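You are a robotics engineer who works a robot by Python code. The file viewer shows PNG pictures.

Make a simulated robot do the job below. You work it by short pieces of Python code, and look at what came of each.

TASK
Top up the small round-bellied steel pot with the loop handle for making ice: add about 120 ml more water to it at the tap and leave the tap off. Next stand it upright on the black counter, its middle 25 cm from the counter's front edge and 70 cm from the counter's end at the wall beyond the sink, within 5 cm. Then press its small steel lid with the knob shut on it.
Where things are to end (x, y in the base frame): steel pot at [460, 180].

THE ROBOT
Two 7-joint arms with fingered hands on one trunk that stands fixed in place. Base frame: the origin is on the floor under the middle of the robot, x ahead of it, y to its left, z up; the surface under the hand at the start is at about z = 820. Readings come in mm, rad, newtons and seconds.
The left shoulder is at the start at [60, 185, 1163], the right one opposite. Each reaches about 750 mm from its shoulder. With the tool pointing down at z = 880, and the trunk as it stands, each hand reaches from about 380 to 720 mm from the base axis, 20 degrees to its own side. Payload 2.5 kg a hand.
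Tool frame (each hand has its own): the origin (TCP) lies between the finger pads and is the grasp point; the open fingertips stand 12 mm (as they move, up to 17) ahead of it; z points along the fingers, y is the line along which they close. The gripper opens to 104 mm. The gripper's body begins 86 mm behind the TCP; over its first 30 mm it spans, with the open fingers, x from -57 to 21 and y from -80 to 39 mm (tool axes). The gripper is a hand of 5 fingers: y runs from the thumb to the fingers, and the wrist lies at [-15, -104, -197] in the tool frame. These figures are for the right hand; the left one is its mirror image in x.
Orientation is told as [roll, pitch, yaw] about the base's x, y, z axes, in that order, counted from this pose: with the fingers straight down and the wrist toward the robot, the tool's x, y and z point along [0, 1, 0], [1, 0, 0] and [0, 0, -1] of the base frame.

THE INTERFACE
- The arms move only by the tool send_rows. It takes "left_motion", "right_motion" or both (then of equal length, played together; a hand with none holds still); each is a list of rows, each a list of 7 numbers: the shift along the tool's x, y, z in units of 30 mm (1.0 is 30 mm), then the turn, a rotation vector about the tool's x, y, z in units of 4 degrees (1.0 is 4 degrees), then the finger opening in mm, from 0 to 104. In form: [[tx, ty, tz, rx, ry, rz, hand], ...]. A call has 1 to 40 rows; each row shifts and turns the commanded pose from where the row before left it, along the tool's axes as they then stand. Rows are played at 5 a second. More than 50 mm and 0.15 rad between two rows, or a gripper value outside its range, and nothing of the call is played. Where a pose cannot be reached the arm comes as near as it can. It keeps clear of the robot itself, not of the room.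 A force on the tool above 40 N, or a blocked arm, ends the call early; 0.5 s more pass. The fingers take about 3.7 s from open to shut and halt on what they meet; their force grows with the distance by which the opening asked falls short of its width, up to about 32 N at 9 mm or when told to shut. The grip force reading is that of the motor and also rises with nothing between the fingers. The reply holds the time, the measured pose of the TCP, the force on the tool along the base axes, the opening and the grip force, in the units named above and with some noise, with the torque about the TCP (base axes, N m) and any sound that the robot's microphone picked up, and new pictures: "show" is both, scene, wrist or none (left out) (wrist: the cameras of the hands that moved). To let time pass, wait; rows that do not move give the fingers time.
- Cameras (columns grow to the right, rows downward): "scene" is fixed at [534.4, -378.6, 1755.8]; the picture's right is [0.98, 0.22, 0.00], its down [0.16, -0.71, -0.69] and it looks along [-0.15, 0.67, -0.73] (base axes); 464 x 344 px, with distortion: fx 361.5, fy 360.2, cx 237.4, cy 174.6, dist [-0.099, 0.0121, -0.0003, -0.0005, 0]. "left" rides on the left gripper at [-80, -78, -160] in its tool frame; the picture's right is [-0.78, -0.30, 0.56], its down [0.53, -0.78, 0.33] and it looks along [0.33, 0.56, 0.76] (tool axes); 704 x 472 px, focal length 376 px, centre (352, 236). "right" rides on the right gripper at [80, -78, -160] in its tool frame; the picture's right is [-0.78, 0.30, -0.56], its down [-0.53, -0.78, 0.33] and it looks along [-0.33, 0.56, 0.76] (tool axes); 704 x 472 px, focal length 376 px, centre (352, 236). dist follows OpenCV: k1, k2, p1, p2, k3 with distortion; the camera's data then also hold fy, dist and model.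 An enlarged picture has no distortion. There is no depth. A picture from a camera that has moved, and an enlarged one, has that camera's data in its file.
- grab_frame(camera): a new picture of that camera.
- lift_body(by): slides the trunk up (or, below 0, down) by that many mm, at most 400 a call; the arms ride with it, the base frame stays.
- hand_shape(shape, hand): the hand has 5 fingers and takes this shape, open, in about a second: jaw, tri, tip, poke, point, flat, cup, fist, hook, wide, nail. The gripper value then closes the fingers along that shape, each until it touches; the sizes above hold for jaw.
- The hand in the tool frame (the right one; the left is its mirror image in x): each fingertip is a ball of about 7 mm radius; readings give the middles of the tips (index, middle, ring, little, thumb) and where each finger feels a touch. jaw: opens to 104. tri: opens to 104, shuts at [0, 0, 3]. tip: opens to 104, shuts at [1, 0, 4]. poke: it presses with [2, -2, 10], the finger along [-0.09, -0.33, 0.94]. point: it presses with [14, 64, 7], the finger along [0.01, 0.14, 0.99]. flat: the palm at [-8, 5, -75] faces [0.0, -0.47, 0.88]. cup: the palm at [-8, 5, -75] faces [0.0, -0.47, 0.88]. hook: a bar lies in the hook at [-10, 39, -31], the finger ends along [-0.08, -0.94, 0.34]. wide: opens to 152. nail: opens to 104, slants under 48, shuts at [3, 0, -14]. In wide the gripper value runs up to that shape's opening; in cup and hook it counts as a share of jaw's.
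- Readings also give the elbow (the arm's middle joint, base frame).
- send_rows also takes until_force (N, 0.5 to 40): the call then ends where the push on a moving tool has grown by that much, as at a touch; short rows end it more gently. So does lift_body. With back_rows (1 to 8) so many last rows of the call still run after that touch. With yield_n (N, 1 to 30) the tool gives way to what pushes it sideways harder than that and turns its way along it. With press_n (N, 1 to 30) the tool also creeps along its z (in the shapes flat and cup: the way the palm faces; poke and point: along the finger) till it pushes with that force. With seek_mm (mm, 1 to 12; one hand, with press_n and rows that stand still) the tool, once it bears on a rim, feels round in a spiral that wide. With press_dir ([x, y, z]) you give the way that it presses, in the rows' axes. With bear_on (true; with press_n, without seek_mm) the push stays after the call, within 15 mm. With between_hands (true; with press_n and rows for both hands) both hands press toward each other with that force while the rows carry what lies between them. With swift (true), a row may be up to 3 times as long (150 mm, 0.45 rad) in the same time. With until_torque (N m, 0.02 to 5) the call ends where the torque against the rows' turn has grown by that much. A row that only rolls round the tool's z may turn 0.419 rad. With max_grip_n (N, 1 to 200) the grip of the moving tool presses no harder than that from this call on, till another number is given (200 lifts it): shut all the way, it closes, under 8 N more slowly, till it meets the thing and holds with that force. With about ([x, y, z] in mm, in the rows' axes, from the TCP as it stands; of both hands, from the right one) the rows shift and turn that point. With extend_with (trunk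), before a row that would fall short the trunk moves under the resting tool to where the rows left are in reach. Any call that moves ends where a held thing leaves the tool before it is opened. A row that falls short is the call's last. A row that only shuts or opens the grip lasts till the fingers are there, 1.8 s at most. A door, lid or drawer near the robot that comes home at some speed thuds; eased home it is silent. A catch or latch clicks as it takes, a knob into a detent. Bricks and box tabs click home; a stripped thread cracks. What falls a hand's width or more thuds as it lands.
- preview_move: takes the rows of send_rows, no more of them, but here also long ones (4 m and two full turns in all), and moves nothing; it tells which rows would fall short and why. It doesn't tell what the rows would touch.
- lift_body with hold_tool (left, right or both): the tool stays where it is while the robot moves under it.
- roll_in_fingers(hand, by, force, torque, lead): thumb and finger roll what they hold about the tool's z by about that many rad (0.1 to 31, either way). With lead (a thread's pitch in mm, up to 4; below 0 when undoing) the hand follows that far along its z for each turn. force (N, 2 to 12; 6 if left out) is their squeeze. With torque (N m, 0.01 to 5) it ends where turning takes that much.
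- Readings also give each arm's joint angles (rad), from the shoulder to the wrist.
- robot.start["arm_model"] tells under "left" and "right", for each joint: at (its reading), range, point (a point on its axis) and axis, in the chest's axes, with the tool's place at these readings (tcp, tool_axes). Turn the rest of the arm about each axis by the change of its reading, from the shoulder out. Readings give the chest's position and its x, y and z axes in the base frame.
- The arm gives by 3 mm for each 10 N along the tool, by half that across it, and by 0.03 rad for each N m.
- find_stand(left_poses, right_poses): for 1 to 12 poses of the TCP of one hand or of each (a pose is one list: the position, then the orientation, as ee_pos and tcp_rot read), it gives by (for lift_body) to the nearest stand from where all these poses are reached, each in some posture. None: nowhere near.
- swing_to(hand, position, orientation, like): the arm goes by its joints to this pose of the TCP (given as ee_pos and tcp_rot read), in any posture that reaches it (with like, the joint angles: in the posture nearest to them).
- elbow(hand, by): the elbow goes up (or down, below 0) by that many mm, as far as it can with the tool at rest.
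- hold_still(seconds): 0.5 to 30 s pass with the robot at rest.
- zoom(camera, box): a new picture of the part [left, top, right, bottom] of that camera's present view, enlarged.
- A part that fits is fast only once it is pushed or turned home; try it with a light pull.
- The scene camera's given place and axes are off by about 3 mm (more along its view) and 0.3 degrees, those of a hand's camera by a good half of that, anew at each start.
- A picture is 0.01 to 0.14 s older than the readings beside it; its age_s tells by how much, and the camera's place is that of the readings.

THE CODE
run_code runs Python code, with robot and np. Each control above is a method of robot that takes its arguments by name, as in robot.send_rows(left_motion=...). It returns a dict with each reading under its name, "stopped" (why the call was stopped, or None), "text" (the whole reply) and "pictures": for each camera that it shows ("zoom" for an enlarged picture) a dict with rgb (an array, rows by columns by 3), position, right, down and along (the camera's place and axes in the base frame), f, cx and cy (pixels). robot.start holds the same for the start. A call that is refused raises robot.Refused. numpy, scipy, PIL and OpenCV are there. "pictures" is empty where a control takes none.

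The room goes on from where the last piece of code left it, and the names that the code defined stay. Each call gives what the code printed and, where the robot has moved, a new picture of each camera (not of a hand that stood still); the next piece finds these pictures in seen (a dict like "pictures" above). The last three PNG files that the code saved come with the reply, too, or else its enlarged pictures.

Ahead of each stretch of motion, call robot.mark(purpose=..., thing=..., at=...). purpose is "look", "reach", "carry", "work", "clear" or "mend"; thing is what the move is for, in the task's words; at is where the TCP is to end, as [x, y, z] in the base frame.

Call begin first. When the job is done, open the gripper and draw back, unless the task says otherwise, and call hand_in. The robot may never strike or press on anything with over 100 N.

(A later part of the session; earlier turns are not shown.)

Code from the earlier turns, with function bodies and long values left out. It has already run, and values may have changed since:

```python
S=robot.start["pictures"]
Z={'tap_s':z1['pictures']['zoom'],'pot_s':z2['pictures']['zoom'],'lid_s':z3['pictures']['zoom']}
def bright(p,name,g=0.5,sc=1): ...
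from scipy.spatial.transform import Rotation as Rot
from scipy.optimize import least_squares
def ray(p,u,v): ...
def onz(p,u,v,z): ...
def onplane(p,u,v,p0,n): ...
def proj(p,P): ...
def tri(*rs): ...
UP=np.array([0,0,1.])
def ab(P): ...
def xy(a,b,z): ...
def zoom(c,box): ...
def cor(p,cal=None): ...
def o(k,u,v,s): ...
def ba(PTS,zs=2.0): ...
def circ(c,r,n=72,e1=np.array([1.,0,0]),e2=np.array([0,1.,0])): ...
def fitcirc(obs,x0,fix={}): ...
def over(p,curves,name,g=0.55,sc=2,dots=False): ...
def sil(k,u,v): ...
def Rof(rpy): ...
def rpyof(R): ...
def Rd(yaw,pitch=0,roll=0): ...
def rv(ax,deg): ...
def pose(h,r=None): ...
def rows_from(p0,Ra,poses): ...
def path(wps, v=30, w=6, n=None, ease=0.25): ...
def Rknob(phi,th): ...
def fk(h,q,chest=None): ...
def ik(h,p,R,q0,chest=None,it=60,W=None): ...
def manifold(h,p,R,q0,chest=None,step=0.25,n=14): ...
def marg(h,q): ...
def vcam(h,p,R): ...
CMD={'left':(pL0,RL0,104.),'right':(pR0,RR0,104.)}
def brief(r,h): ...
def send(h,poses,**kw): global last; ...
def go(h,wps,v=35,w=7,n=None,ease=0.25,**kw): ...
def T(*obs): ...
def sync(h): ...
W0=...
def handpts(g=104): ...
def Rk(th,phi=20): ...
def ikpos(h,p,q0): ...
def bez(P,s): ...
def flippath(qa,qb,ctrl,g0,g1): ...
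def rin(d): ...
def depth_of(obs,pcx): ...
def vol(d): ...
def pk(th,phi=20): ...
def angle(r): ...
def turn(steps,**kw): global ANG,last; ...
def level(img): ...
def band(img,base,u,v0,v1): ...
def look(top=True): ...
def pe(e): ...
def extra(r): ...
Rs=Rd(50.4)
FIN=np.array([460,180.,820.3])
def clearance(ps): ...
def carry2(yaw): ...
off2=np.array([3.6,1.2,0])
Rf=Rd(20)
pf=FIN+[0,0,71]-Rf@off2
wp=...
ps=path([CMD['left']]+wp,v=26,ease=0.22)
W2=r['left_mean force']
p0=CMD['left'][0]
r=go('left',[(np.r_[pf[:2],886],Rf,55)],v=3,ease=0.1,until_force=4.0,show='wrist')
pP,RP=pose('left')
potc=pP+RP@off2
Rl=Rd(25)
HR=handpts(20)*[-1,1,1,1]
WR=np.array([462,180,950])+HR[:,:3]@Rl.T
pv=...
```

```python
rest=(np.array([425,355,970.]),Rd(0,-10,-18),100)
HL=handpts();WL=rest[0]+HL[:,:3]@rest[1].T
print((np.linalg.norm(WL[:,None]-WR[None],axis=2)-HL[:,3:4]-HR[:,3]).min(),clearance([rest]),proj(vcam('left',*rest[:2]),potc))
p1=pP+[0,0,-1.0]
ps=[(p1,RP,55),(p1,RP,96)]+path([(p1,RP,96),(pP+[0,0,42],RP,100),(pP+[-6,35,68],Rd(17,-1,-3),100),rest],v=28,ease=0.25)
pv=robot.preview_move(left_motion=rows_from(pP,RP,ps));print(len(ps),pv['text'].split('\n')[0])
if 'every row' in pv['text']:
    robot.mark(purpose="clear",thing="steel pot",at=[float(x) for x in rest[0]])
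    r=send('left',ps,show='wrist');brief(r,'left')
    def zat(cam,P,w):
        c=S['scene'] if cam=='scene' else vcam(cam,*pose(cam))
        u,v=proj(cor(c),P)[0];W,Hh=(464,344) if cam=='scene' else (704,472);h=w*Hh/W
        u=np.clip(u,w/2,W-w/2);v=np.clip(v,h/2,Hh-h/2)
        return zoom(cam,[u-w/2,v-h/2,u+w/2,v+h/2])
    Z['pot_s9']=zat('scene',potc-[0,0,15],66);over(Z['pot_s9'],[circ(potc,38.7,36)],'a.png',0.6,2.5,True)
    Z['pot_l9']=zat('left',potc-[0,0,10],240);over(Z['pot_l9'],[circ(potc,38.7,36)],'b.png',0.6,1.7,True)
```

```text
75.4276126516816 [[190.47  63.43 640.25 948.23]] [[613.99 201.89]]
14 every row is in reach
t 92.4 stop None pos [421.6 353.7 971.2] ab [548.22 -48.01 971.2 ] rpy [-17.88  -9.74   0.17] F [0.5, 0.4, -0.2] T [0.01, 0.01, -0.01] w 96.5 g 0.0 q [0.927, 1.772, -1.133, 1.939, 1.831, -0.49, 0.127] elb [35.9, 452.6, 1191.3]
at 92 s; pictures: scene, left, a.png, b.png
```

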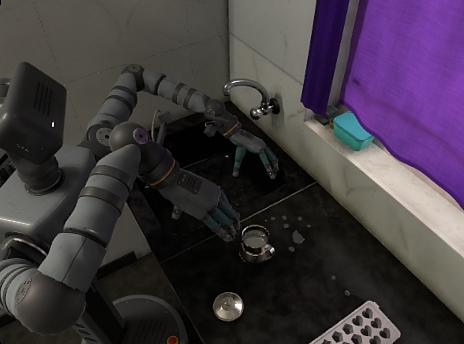

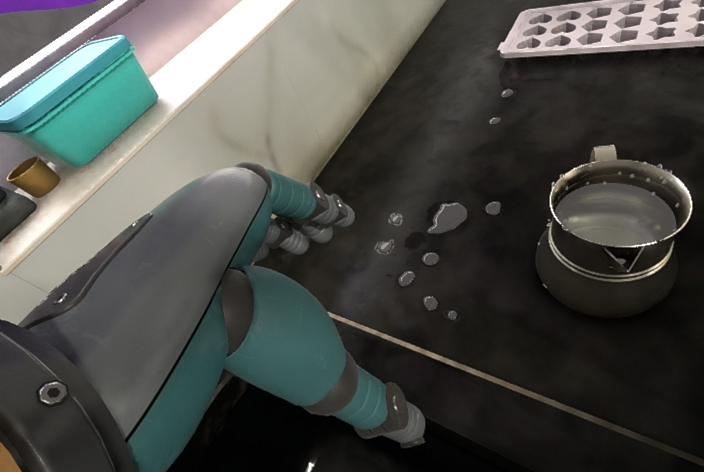

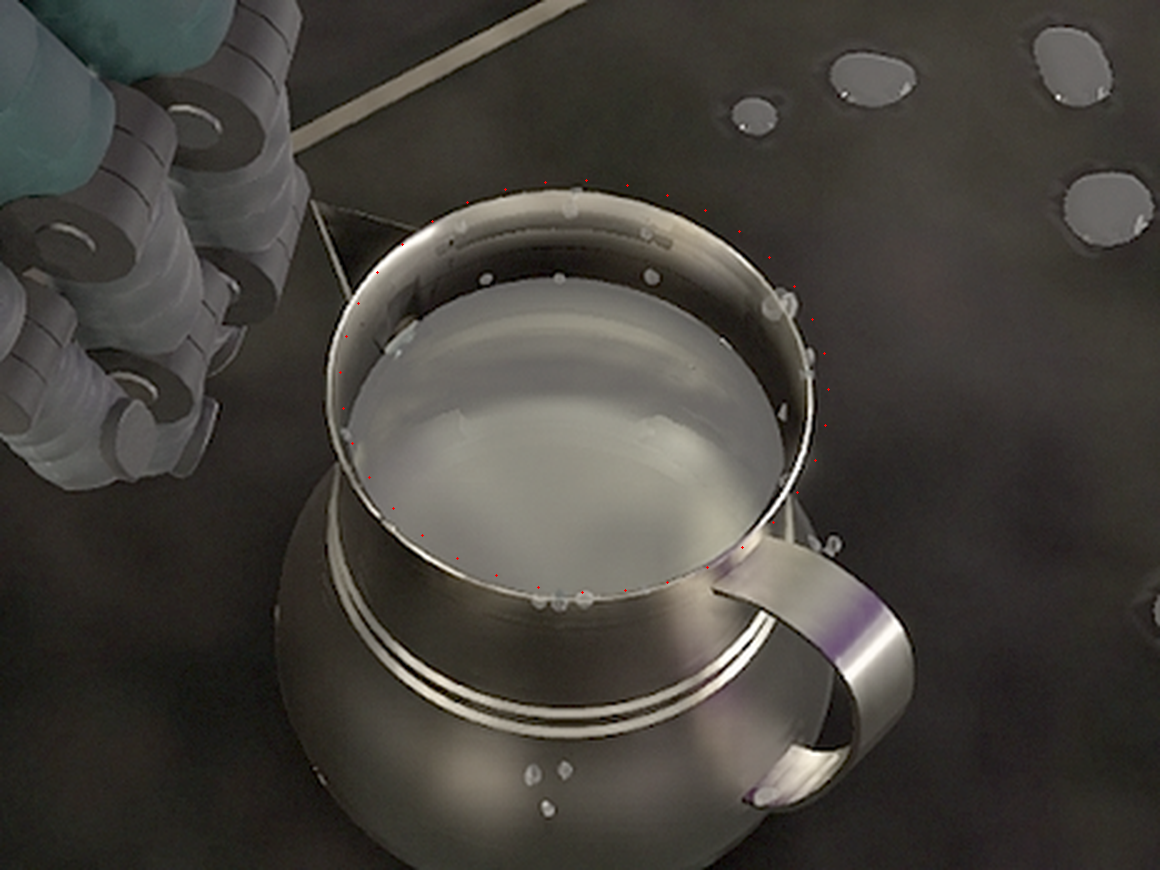

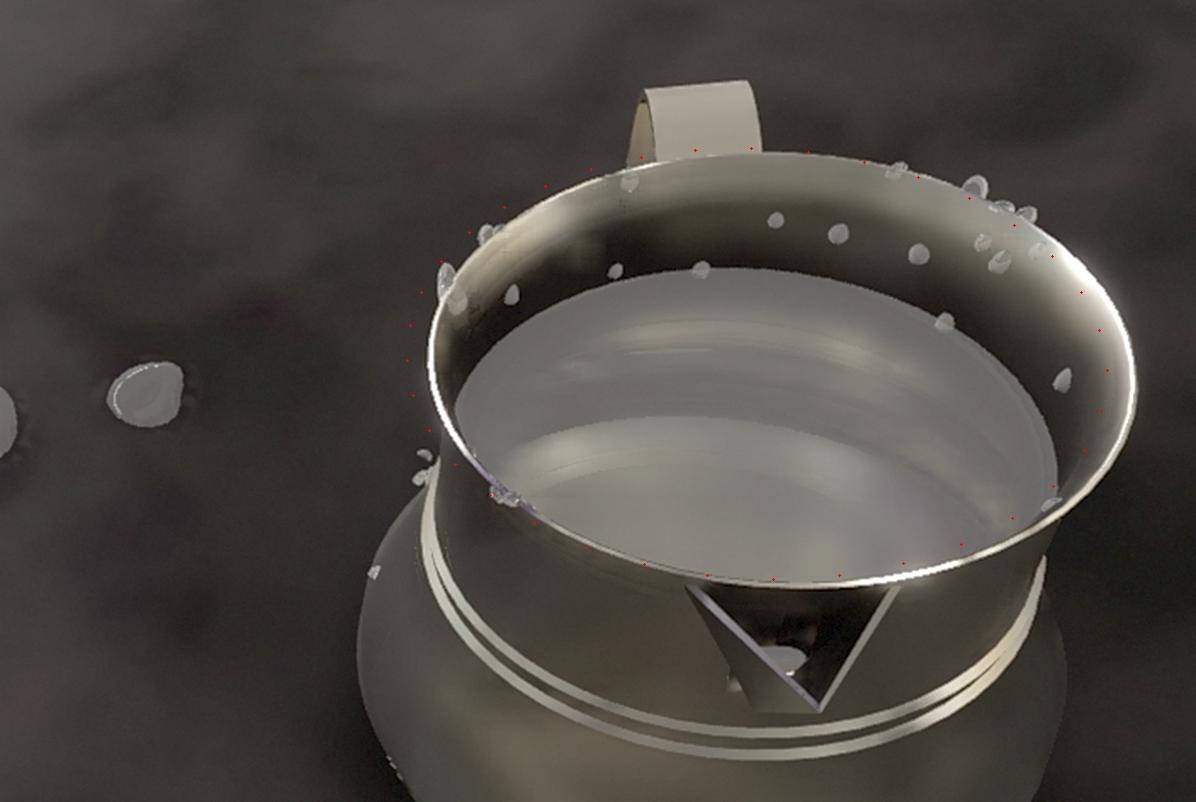

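```python
rim9=[o('pot_s9',u,v,2.5) for u,v in [(550,188),(430,223),(355,293),(327,380),(350,478),(420,553),(510,594),(640,595),(760,535),(816,410),(760,272),(670,208)]]+[o('pot_l9',u,v,1.7) for u,v in [(750,152),(600,175),(510,220),(428,355),(460,448),(600,549),(780,586),(950,570),(1080,497),(1137,380),(1085,265),(860,159)]]
f=fitcirc(rim9,[460,180,909,38.7]);print(f);potc=f[0][:3]
LID=np.array([424.1,-2.6,0])
offl=np.array([-2.5,1.0,0])
pl_=LID+[0,0,855.5]-Rl@offl
sync('right')
robot.mark(purpose="reach",thing="small steel lid",at=[float(x) for x in pl_])
ps=path([CMD['right'],(pl_+[0,0,90],Rl,40),(pl_+[0,0,28],Rl,34)],v=32)
r=send('right',ps,show='wrist');brief(r,'right');print(r['right_fingertips'],pl_)
Z['lid_r10']=zat('right',LID+[0,0,838],290)
over(Z['lid_r10'],[circ(LID+[0,0,828.1],39.9,36),circ(LID+[0,0,854.4],8.6,18),circ(LID+[0,0,843.5],19,24)],'a.png',0.8,1.7,True)
```

```text
(array([460.72, 178.45, 908.33,  38.84]), np.float64(0.1910823115247479))
t 96.0 stop None pos [419.4  -4.2 884.2] ab [ 293.59 -299.53  884.2 ] rpy [ 0.17  0.11 24.81] F [-0.3, 0.1, 0.4] T [0.0, 0.01, -0.01] w 35.1 g 0.1 q [1.543, 0.545, -1.85, 2.059, -2.384, 1.094, -1.796] elb [301.6, -311.5, 1146.7]
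[[5.7, 23.9, 3.7], [-10.7, 25.4, 4.2], [-26.9, 24.9, 0.3], [-42.5, 27.6, -12.6], [0.2, -24.9, 2.9]] [422.14  -0.76 855.5 ]
at 96 s; pictures: scene, right, a.png
```

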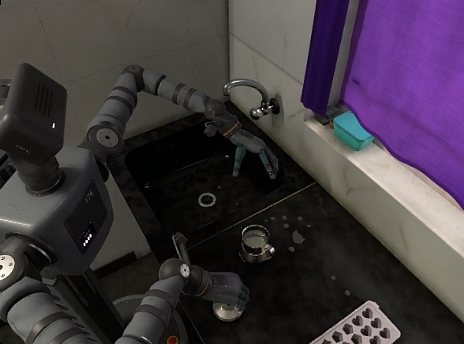

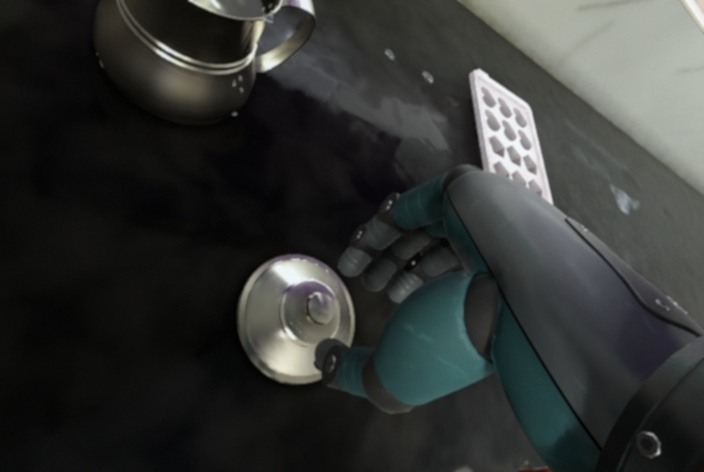

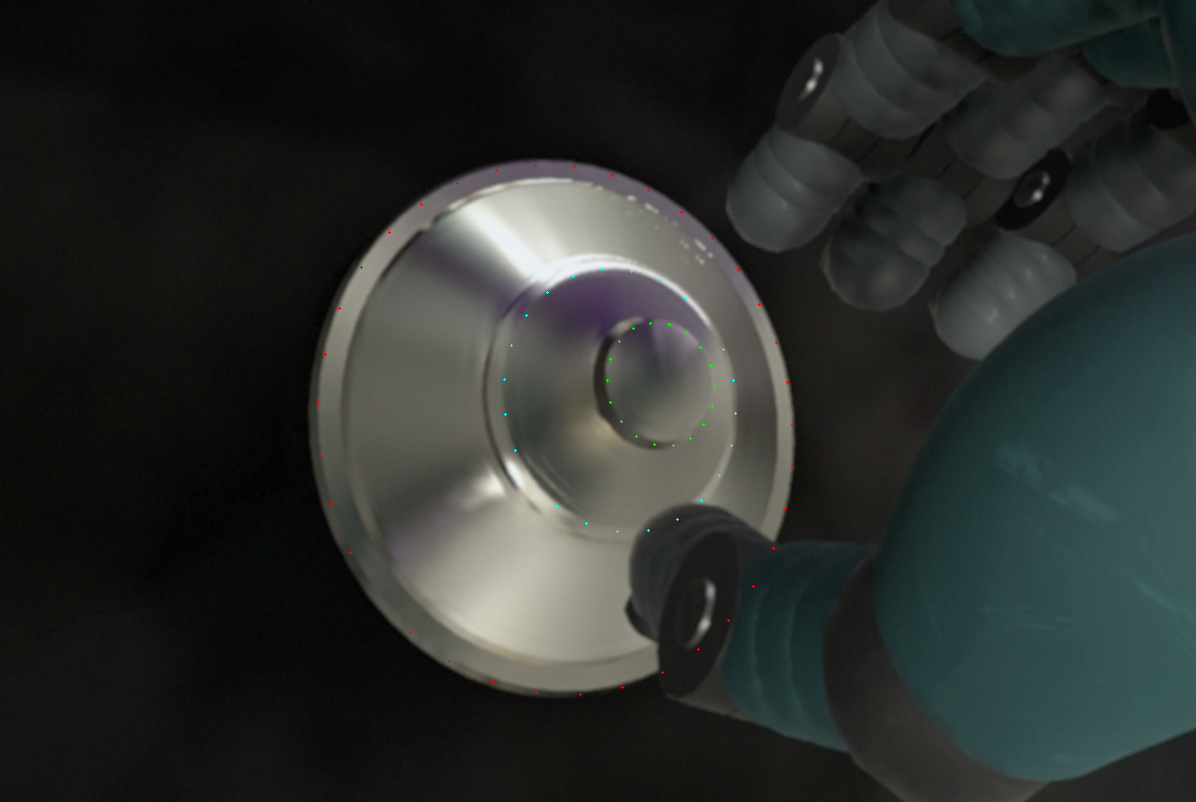

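```python
kn10=[o('lid_r10',u,v,1.7) for u,v in [(655,318),(606,378),(660,443),(713,380)]]
f=fitcirc(kn10,[424,-2,854.4,8.6],{2:854.4});print(f);LID[:2]=f[0][:2]
pl_=LID+[0,0,855.3]-Rl@offl
sync('right')
r=go('right',[(pl_+[0,0,10],Rl,30),(pl_,Rl,28)],n=6,until_force=3,show='wrist');print(pl_,r['right_fingertips'],r.get('right_touch'))
p_,R_=pose('right');print('knob in tool',R_.T@(LID+[0,0,854.4]-p_))
Z['lid_r11']=zat('right',LID+[0,0,838],290)
over(Z['lid_r11'],[circ(LID+[0,0,828.1],39.9,36),circ(LID+[0,0,854.4],8.6,18)],'a.png',0.8,1.7,True)
```

```text
(array([424.27,  -2.09, 854.4 ,   8.68]), np.float64(0.07113994213143209))
t 97.9 stop None pos [424.5   0.6 854.6] ab [ 300.59 -299.74  854.6 ] rpy [ 0.06 -0.06 25.21] F [-0.2, -0.1, -1.4] T [0.02, 0.04, 0.02] w 28.5 g 0.0 q [1.466, 0.513, -1.881, 1.993, -2.478, 1.051, -1.782] elb [303.1, -300.1, 1131.3]
[422.31  -0.25 855.3 ] [[5.0, 21.0, 5.0], [-10.7, 20.9, 3.5], [-27.0, 21.7, 0.5], [-42.4, 24.8, -11.8], [0.2, -21.9, 2.6]] None
knob in tool [-2.34 -1.36  0.2 ]
at 98 s; pictures: scene, right, a.png
```

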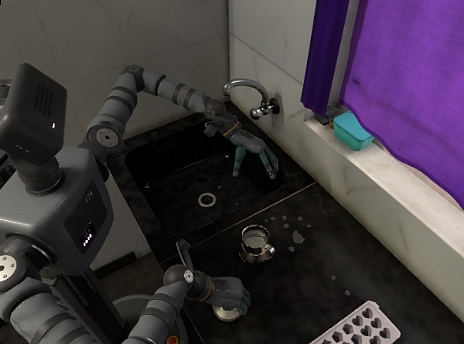

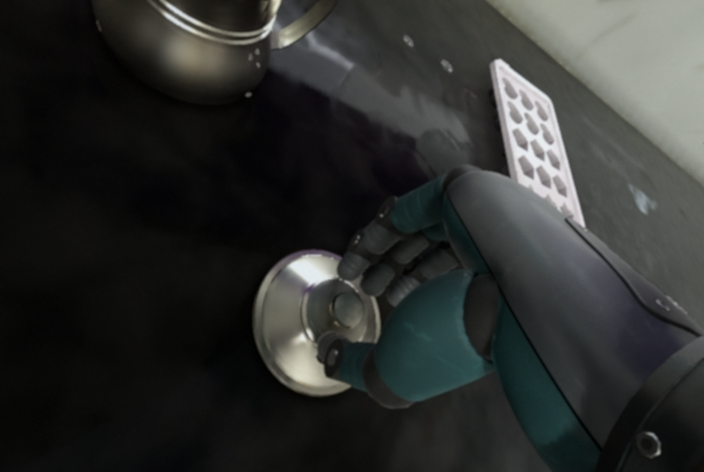

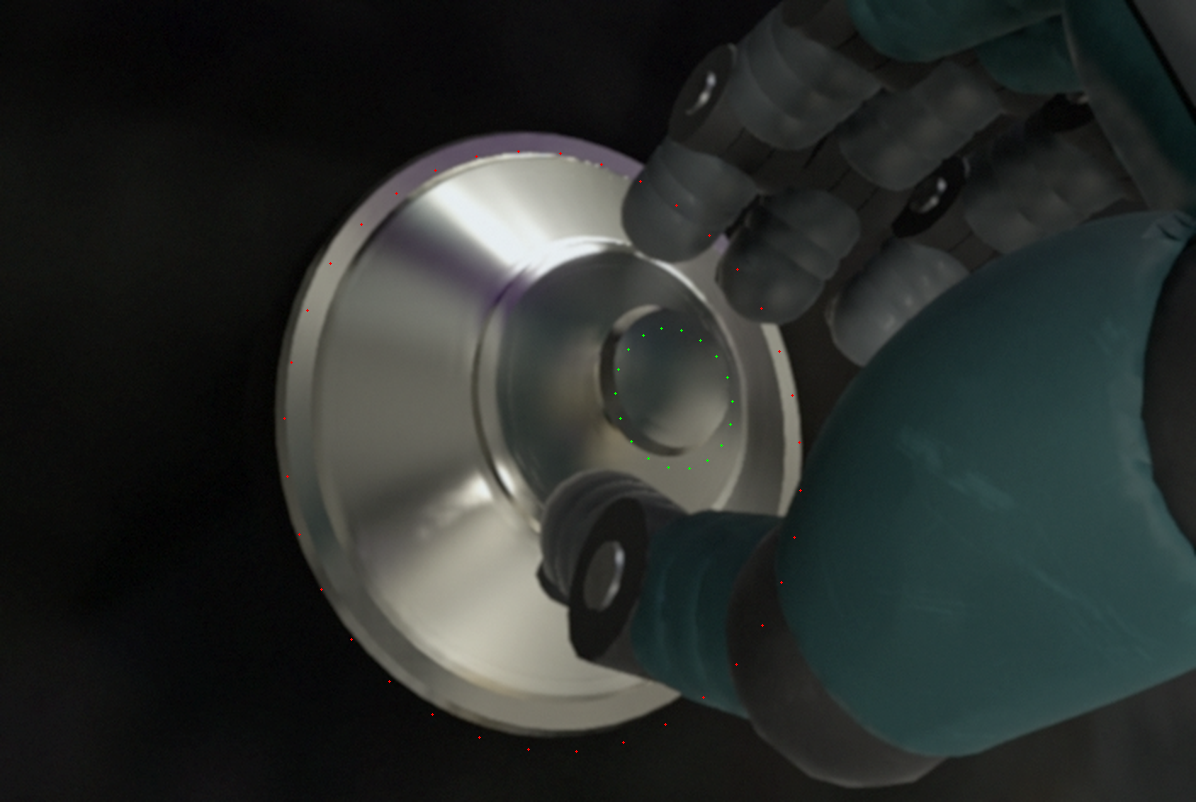

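```python
P_,R_,_=CMD['right']
r=send('right',[(P_,R_,0)]*2,max_grip_n=14,show='wrist');brief(r,'right');print(r['right_fingertips'],r.get('right_touch'),r['right_mean force'])
BOXL=[180,226,470,420]
Z['lid_r12']=zoom('right',BOXL)
over(Z['lid_r12'],[circ(LID+[0,0,828.1],39.9,36),circ(LID+[0,0,854.4],8.6,18)],'a.png',0.8,1.7,True)
Z['lid_s12']=zat('scene',LID+[0,0,838],70)
over(Z['lid_s12'],[circ(LID+[0,0,828.1],39.9,36)],'b.png',0.6,2,True)
```

```text
t 99.4 stop None pos [424.4   0.8 855.1] ab [ 300.66 -299.53  855.1 ] rpy [ 0.   -0.4  25.32] F [-0.5, 0.1, -0.3] T [0.0, 0.01, -0.03] w 10.6 g 11.0 q [1.468, 0.513, -1.88, 1.993, -2.478, 1.051, -1.782] elb [303.1, -300.1, 1131.3]
[[6.6, 13.1, 4.4], [-11.1, 12.4, 4.7], [-27.2, 6.0, -0.5], [-41.9, 7.7, -11.8], [-0.3, -13.1, 2.5]] [[3.3, 9.2, 3.7], [-7.2, 8.1, 3.9], None, None, [0.8, -7.7, 2.3]] [-0.06, 0.02, 0.13]
at 99 s; pictures: scene, right, a.png, b.png
```

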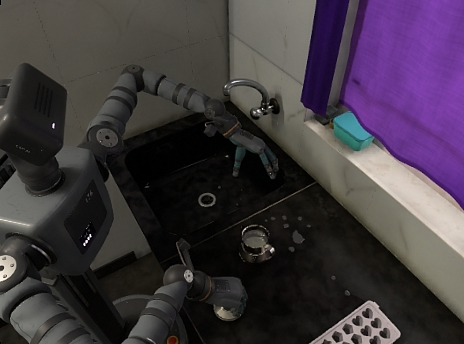

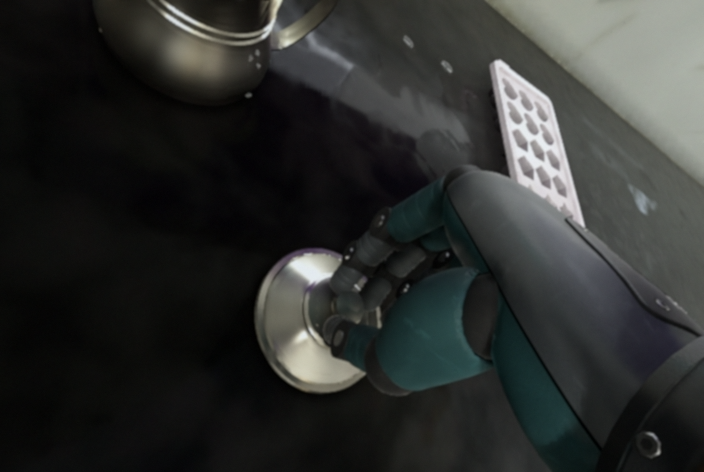

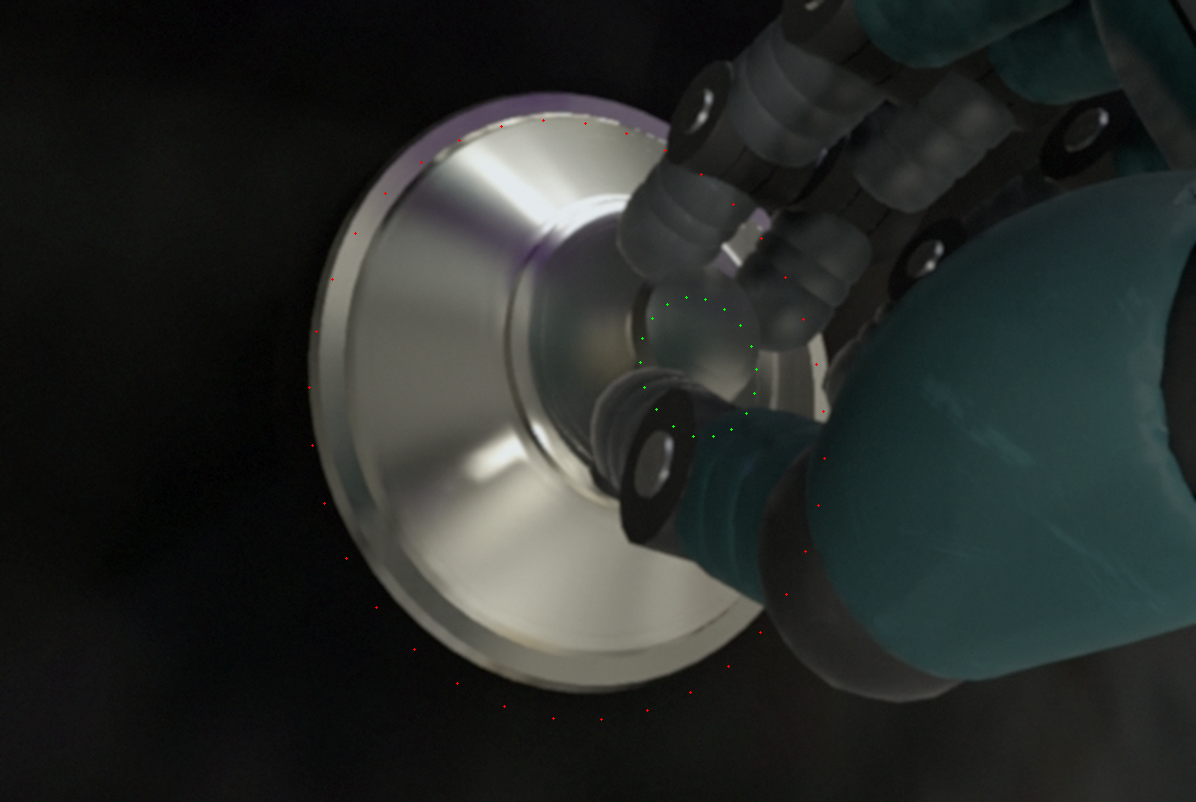

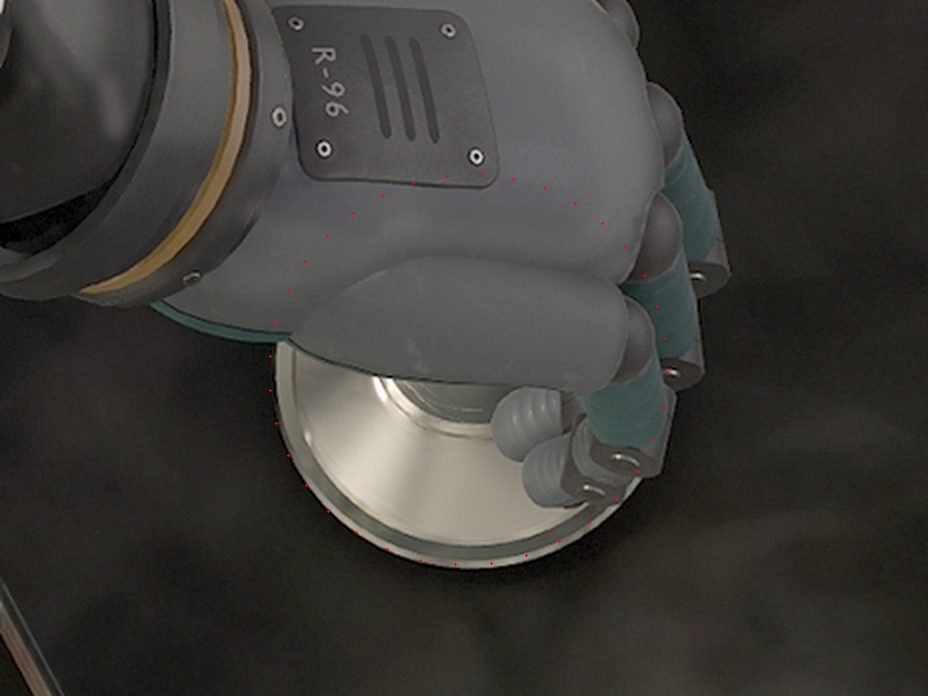

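```python
sync('right');p0=CMD['right'][0]
offl=np.array([-2.0,1.3,0])
pseat=np.r_[potc[:2],937.]-Rl@offl
robot.mark(purpose="carry",thing="small steel lid",at=[float(x) for x in pseat])
wp=[(p0+[0,2,35],Rl,0),(np.array([434,58,955.]),Rl,0),(pseat+[-6,-30,34],Rl,0),(pseat+[0,0,22],Rl,0)]
r=go('right',wp,v=22,show='wrist');print(pseat,r['right_fingertips'],r.get('right_touch'),extra(r))
r=robot.hold_still(seconds=0.5);last=r;brief(r,'right')
def views(n):
    Z['lid_r%d'%n]=zoom('right',[150,226,490,454]);Z['lid_s%d'%n]=zat('scene',potc+[0,0,5],66);Z['lid_l%d'%n]=zat('left',potc+[0,0,12],260)
    bright(Z['lid_r%d'%n],'a.png',0.7,1.7);bright(Z['lid_s%d'%n],'b.png',0.6,2.5);bright(Z['lid_l%d'%n],'c.png',0.6,1.7)
views(13)
```

```text
t 102.9 stop None pos [457.5 180.5 958.2] ab [ 451.13 -195.87  958.2 ] rpy [-0.23  0.23 24.75] F [-0.1, 0.6, -0.1] T [-0.01, -0.04, 0.01] w 9.8 g 14.0 q [1.613, -0.127, -1.635, 1.365, -2.11, 1.222, -1.96] elb [323.1, -128.5, 1174.3]
[458.7  179.71 937.  ] [[6.3, 13.4, 4.0], [-11.1, 12.0, 3.6], [-27.2, 6.0, -0.5], [-41.9, 7.7, -11.8], [-0.3, -13.1, 2.5]] [[4.1, 9.5, 3.4], [-7.1, 8.1, 4.5], None, None, [1.0, -7.5, 2.7]] {'right_touch': [[4.1, 9.5, 3.4], [-7.1, 8.1, 4.5], None, None, [1.0, -7.5, 2.7]], "right joints allow a turn about the tool's z of": [0.524, -0.698]}
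t 103.4 stop None pos [457.3 180.4 958.1] ab [ 450.92 -195.8   958.1 ] rpy [-0.11  0.11 24.75] F [0.3, -0.2, 0.1] T [0.02, 0.0, -0.02] w 9.8 g 14.5 q [1.611, -0.126, -1.635, 1.367, -2.112, 1.222, -1.958] elb [323.1, -128.5, 1174.3]
at 103 s; pictures: scene, right, a.png, b.png, c.png
```

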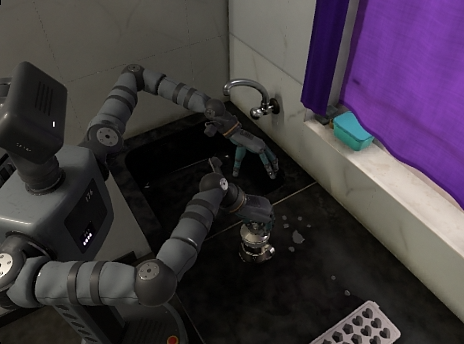

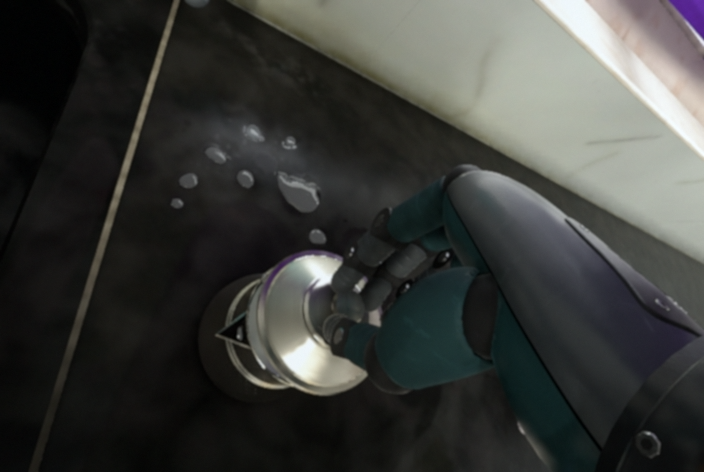

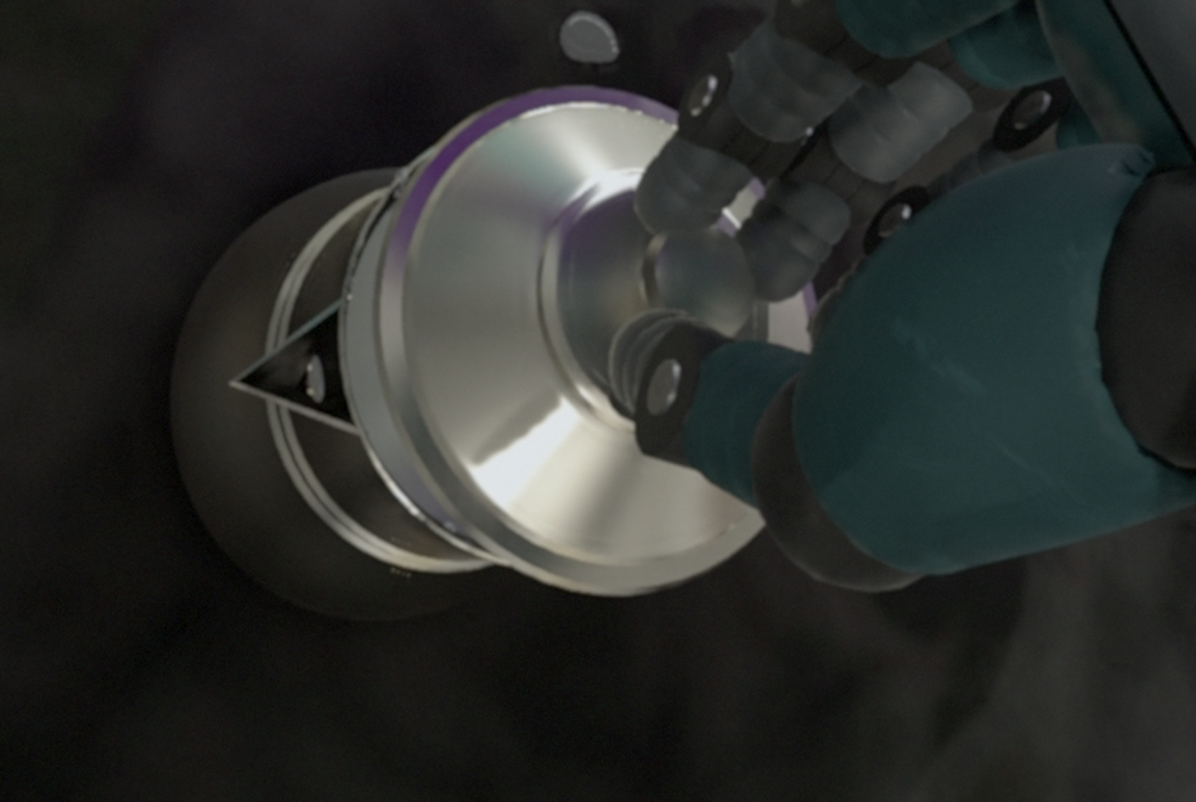

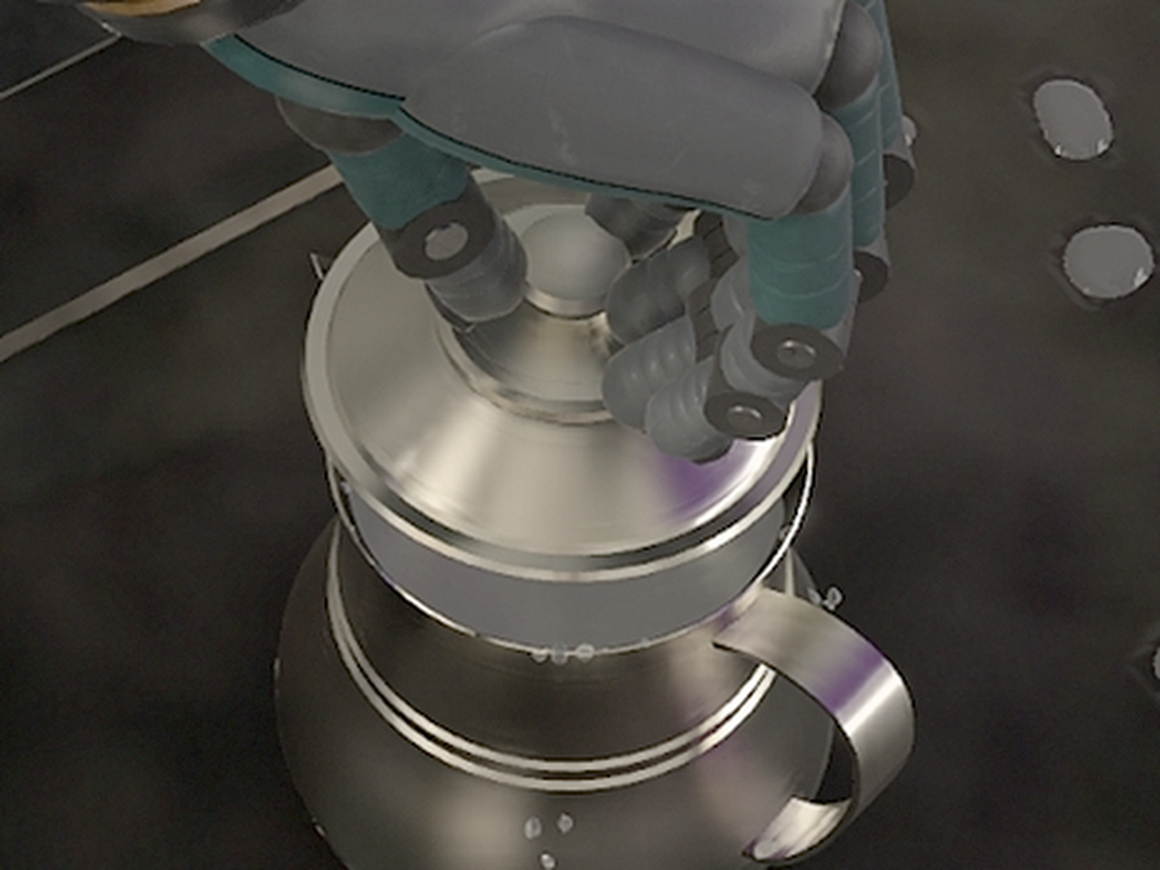

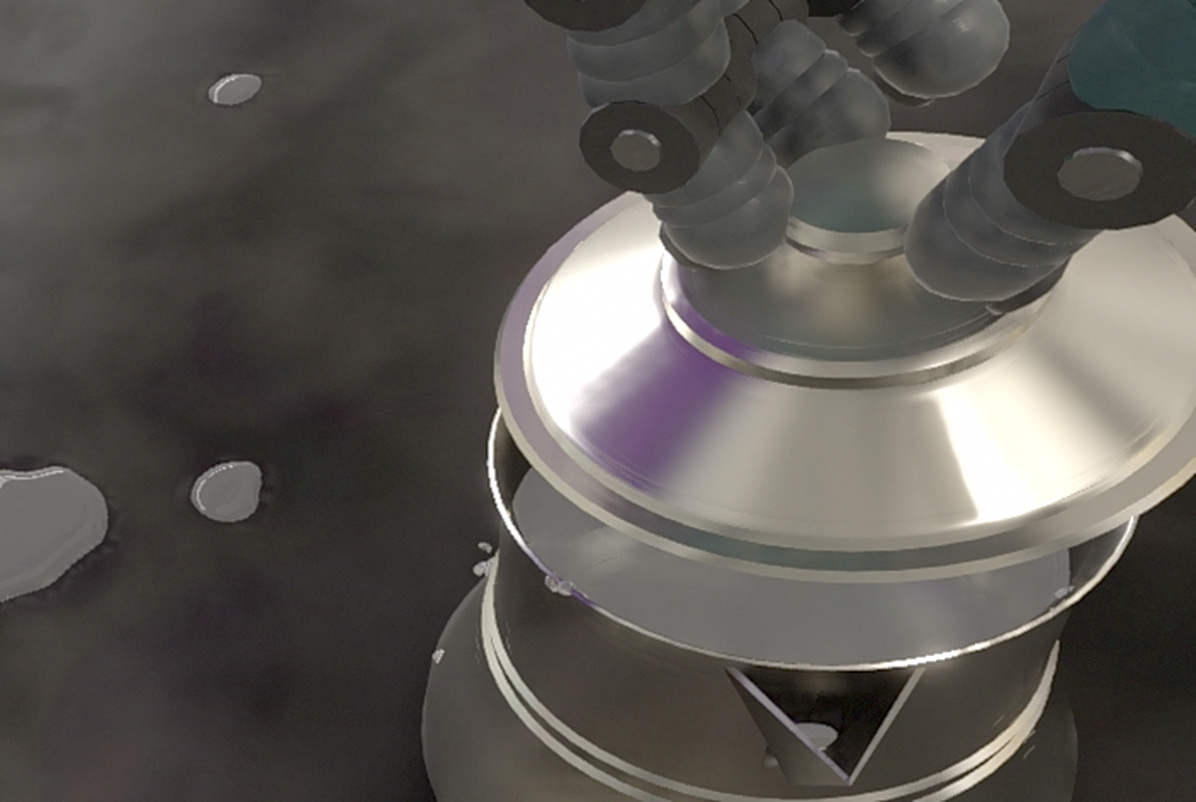

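```python
def lidfit(n,rimo,lido):
    keys=['lid_r%d'%n,'lid_s%d'%n,'lid_l%d'%n]
    def cams(x):
        out={}
        for i,k in enumerate(keys):
            c=cor(Z[k]);c['position']=c['position']+c['right']*x[5+2*i]+c['down']*x[6+2*i];out[k]=c
        return out
    def res(x):
        C=cams(x);nn=np.array([x[3]/100,x[4]/100,1]);nn/=np.linalg.norm(nn);r=[]
        for k,u,v in rimo:r.append(np.linalg.norm(onz(C[k],u,v,potc[2])[:2]-potc[:2])-38.84)
        for (k,u,v),h,rad in lido:
            c0=x[:3]+nn*h;r.append(np.linalg.norm(onplane(C[k],u,v,c0,nn)-c0)-rad)
        return np.r_[r,x[5:]*0.1]
    s=least_squares(res,np.r_[potc+[0,0,20],np.zeros(8)]);print('off',s.x[:3]-potc,'tilt deg',np.degrees(s.x[3:5]/100),'cam',s.x[5:],'rms',np.std(s.fun));return s.x
def O(k,s,pts):return [o(k,u,v,s) for u,v in pts]
rimo=O('lid_r13',1.7,[(400,170),(355,250),(338,345),(358,440),(410,510),(470,552)])+O('lid_s13',2.5,[(330,475),(362,548),(430,612),(510,647),(640,647),(765,582),(808,507),(816,460)])+O('lid_l13',1.7,[(487,460),(510,538),(620,626),(780,668),(900,668),(1020,633),(1100,580),(1135,525)])
top=O('lid_r13',1.7,[(585,86),(660,108),(750,537)])+O('lid_s13',2.5,[(303,365),(320,287),(365,226),(490,169)])+O('lid_l13',1.7,[(630,192),(560,241),(515,294),(495,360),(900,131),(970,137)])
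top+=O('lid_s13',2.5,[(450,547),(555,572),(660,559),(745,514)])+O('lid_l13',1.7,[(600,503),(720,553),(860,572),(1000,561),(1100,526)])
bot=O('lid_s13',2.5,[(380,514),(450,556),(555,581),(660,568),(745,523)])+O('lid_l13',1.7,[(600,514),(720,564),(860,584),(1000,572),(1100,537)])+O('lid_r13',1.7,[(376,300),(395,420),(450,515),(540,581),(615,596)])
kt=O('lid_l13',1.7,[(875,138),(820,149),(930,153),(820,226),(870,232)])+O('lid_s13',2.5,[(575,300),(627,265),(560,211)])+O('lid_r13',1.7,[(655,275),(700,226),(753,295)])
xf=lidfit(13,rimo,[(p,0,39.9) for p in top]+[(p,-1.6,39.9) for p in bot]+[(p,26.3,8.6) for p in kt])
```

```text
off [-2.18 -1.5  24.14] tilt deg [0.09 3.34] cam [-1.35  1.22 -0.12  0.03  0.15 -0.15] rms 0.3317008247673234
at 103 s; pictures: none, as the robot has not moved
```

```python
sync('right');P_,R_,_=CMD['right']
def corrected(x,h):
    P_,R_,_=CMD['right']
    nn=np.array([x[3]/100,x[4]/100,1]);nn/=np.linalg.norm(nn)
    dR=Rot.from_rotvec(np.cross(nn,UP)).as_matrix()
    return (potc+[0,0,h]+dR@(P_-x[:3]),dR@R_,0)
tgt=corrected(xf,9.5);print(tgt[0])
r=go('right',[tgt],n=5,until_force=3,show='wrist');print(r.get('right_touch'))
views(14)
```

```text
[459.44 180.4  943.61]
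t 104.9 stop None pos [460.5 180.5 944. ] ab [ 453.26 -197.99  944.  ] rpy [ 2.58 -1.15 24.64] F [0.6, -0.1, 0.0] T [-0.01, 0.0, 0.0] w 9.9 g 13.9 q [1.524, -0.087, -1.6, 1.396, -2.206, 1.197, -1.948] elb [327.5, -142.8, 1149.9]
[[4.2, 8.9, 4.0], [-7.4, 8.3, 3.6], None, None, [0.7, -7.7, 3.0]]
at 105 s; pictures: scene, right, a.png, b.png, c.png
```

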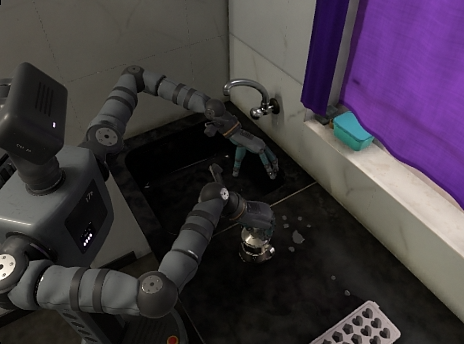

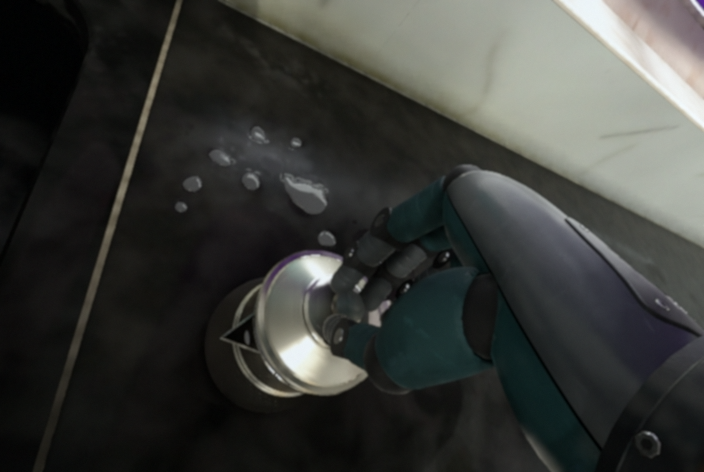

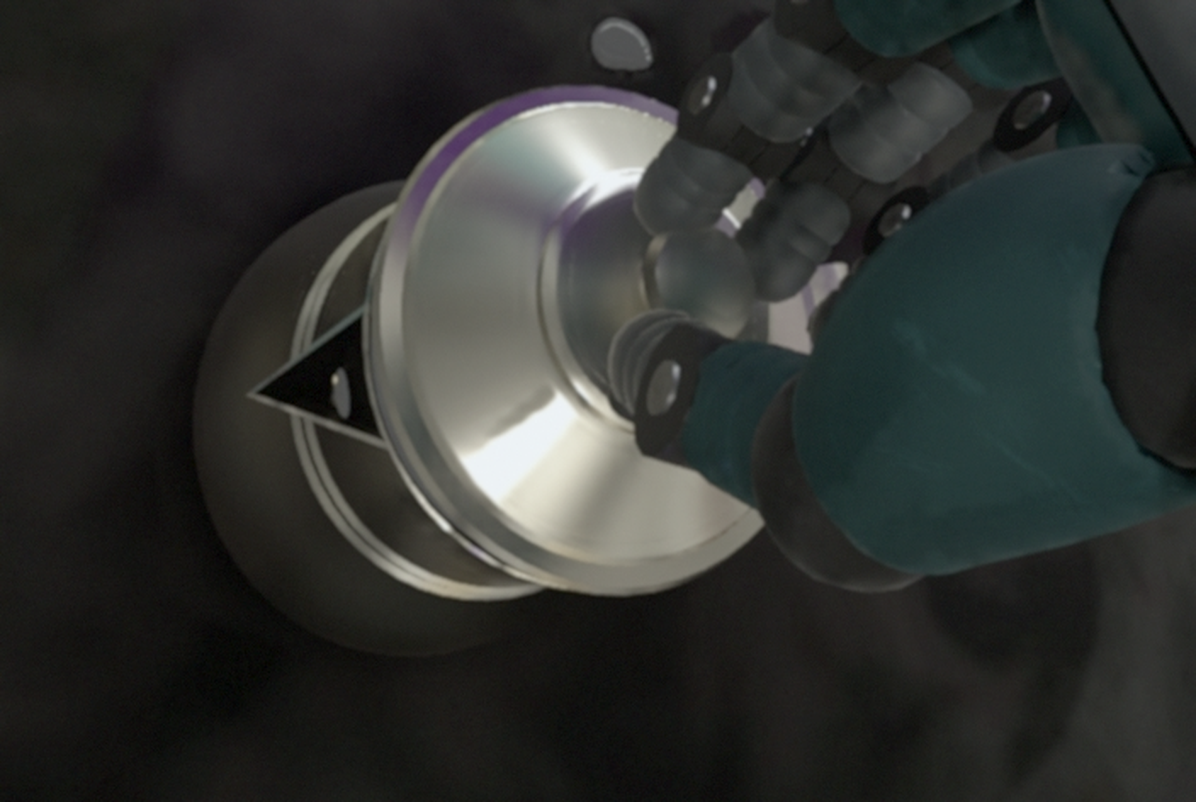

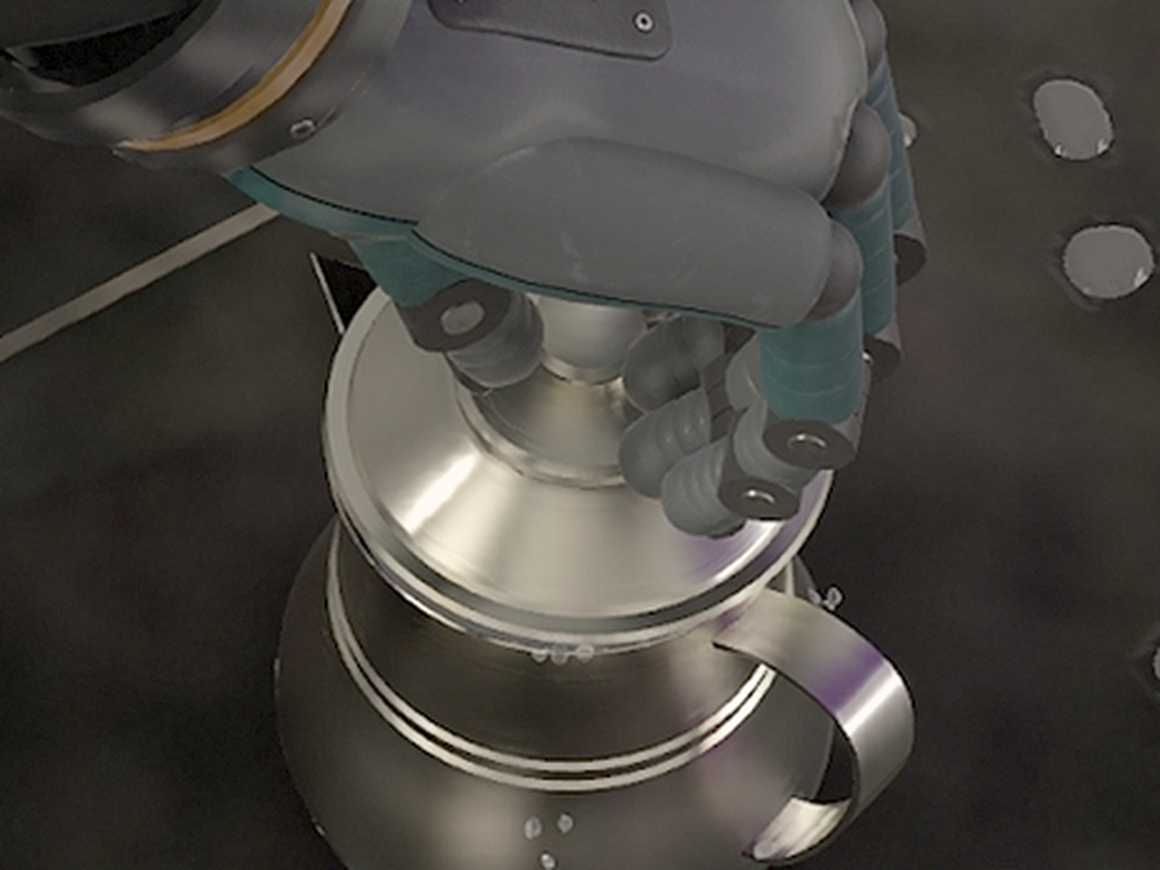

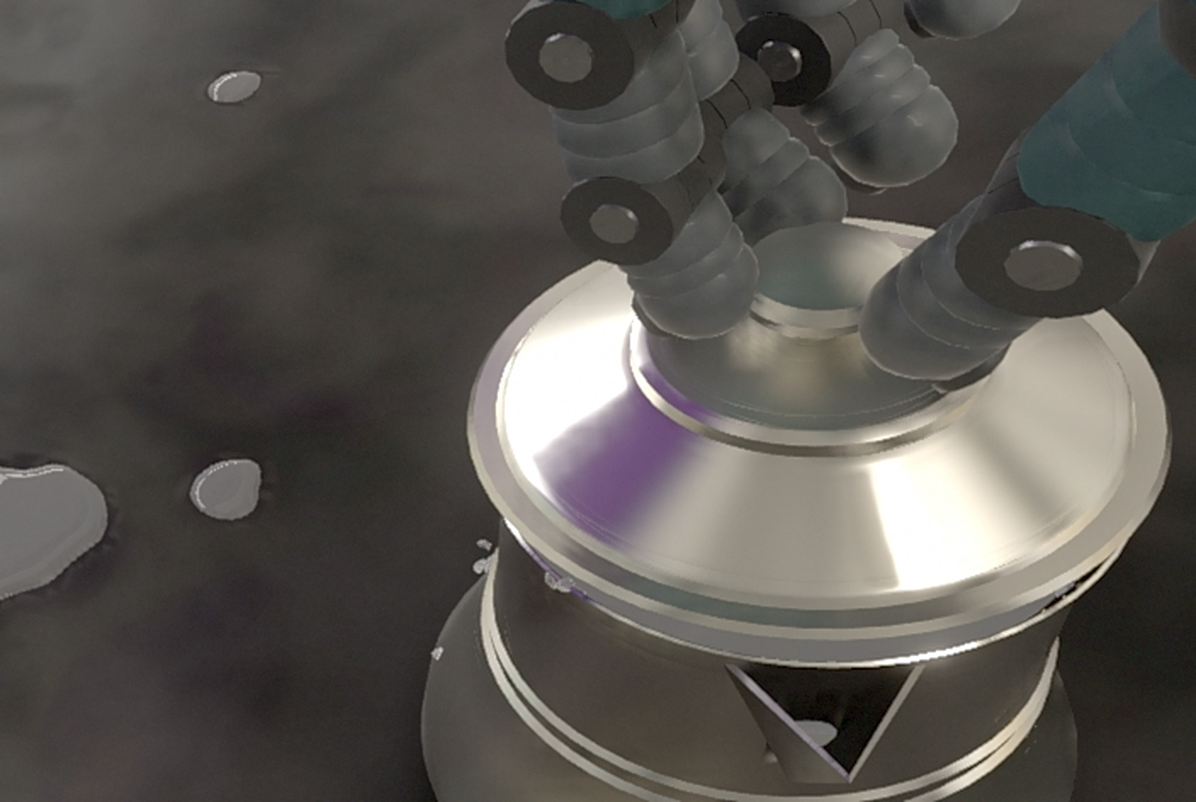

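```python
rimo=O('lid_r14',1.7,[(370,265),(362,340),(383,440),(440,522),(500,568),(545,587)])+O('lid_s14',2.5,[(330,475),(362,548),(430,612),(510,647),(640,647),(765,582),(808,507),(816,460)])+O('lid_l14',1.7,[(u,v-2) for u,v in [(487,460),(510,538),(620,626),(780,668),(900,668),(1020,633),(1100,580),(1135,525)]])
top=O('lid_r14',1.7,[(585,85),(660,107),(750,537)])+O('lid_s14',2.5,[(324,412),(339,343),(375,292)])+O('lid_l14',1.7,[(597,260),(530,303),(485,360),(468,420),(860,217),(925,228),(1110,313),(1152,370),(1171,440)])
top+=O('lid_s14',2.5,[(450,603),(580,637),(680,620)])+O('lid_l14',1.7,[(600,572),(720,615),(850,628),(960,615),(1060,576)])
bot=O('lid_s14',2.5,[(450,612),(580,646),(680,629),(790,553)])+O('lid_l14',1.7,[(600,583),(720,626),(850,639),(960,626),(1060,587)])+O('lid_r14',1.7,[(376,300),(395,420),(450,515),(540,581),(615,596)])
kt=O('lid_l14',1.7,[(830,222),(780,230),(890,240),(780,304),(830,310)])+O('lid_s14',2.5,[(592,370)])+O('lid_r14',1.7,[(655,275),(700,226),(753,295)])
xf=lidfit(14,rimo,[(p,0,39.9) for p in top]+[(p,-1.6,39.9) for p in bot]+[(p,26.3,8.6) for p in kt])
```

```text
off [ 1.1  -0.47  8.11] tilt deg [ 0.02 -0.02] cam [-1.46  1.3  -0.04 -0.05  0.28 -0.02] rms 0.340983045625918
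at 105 s; pictures: none, as the robot has not moved
```

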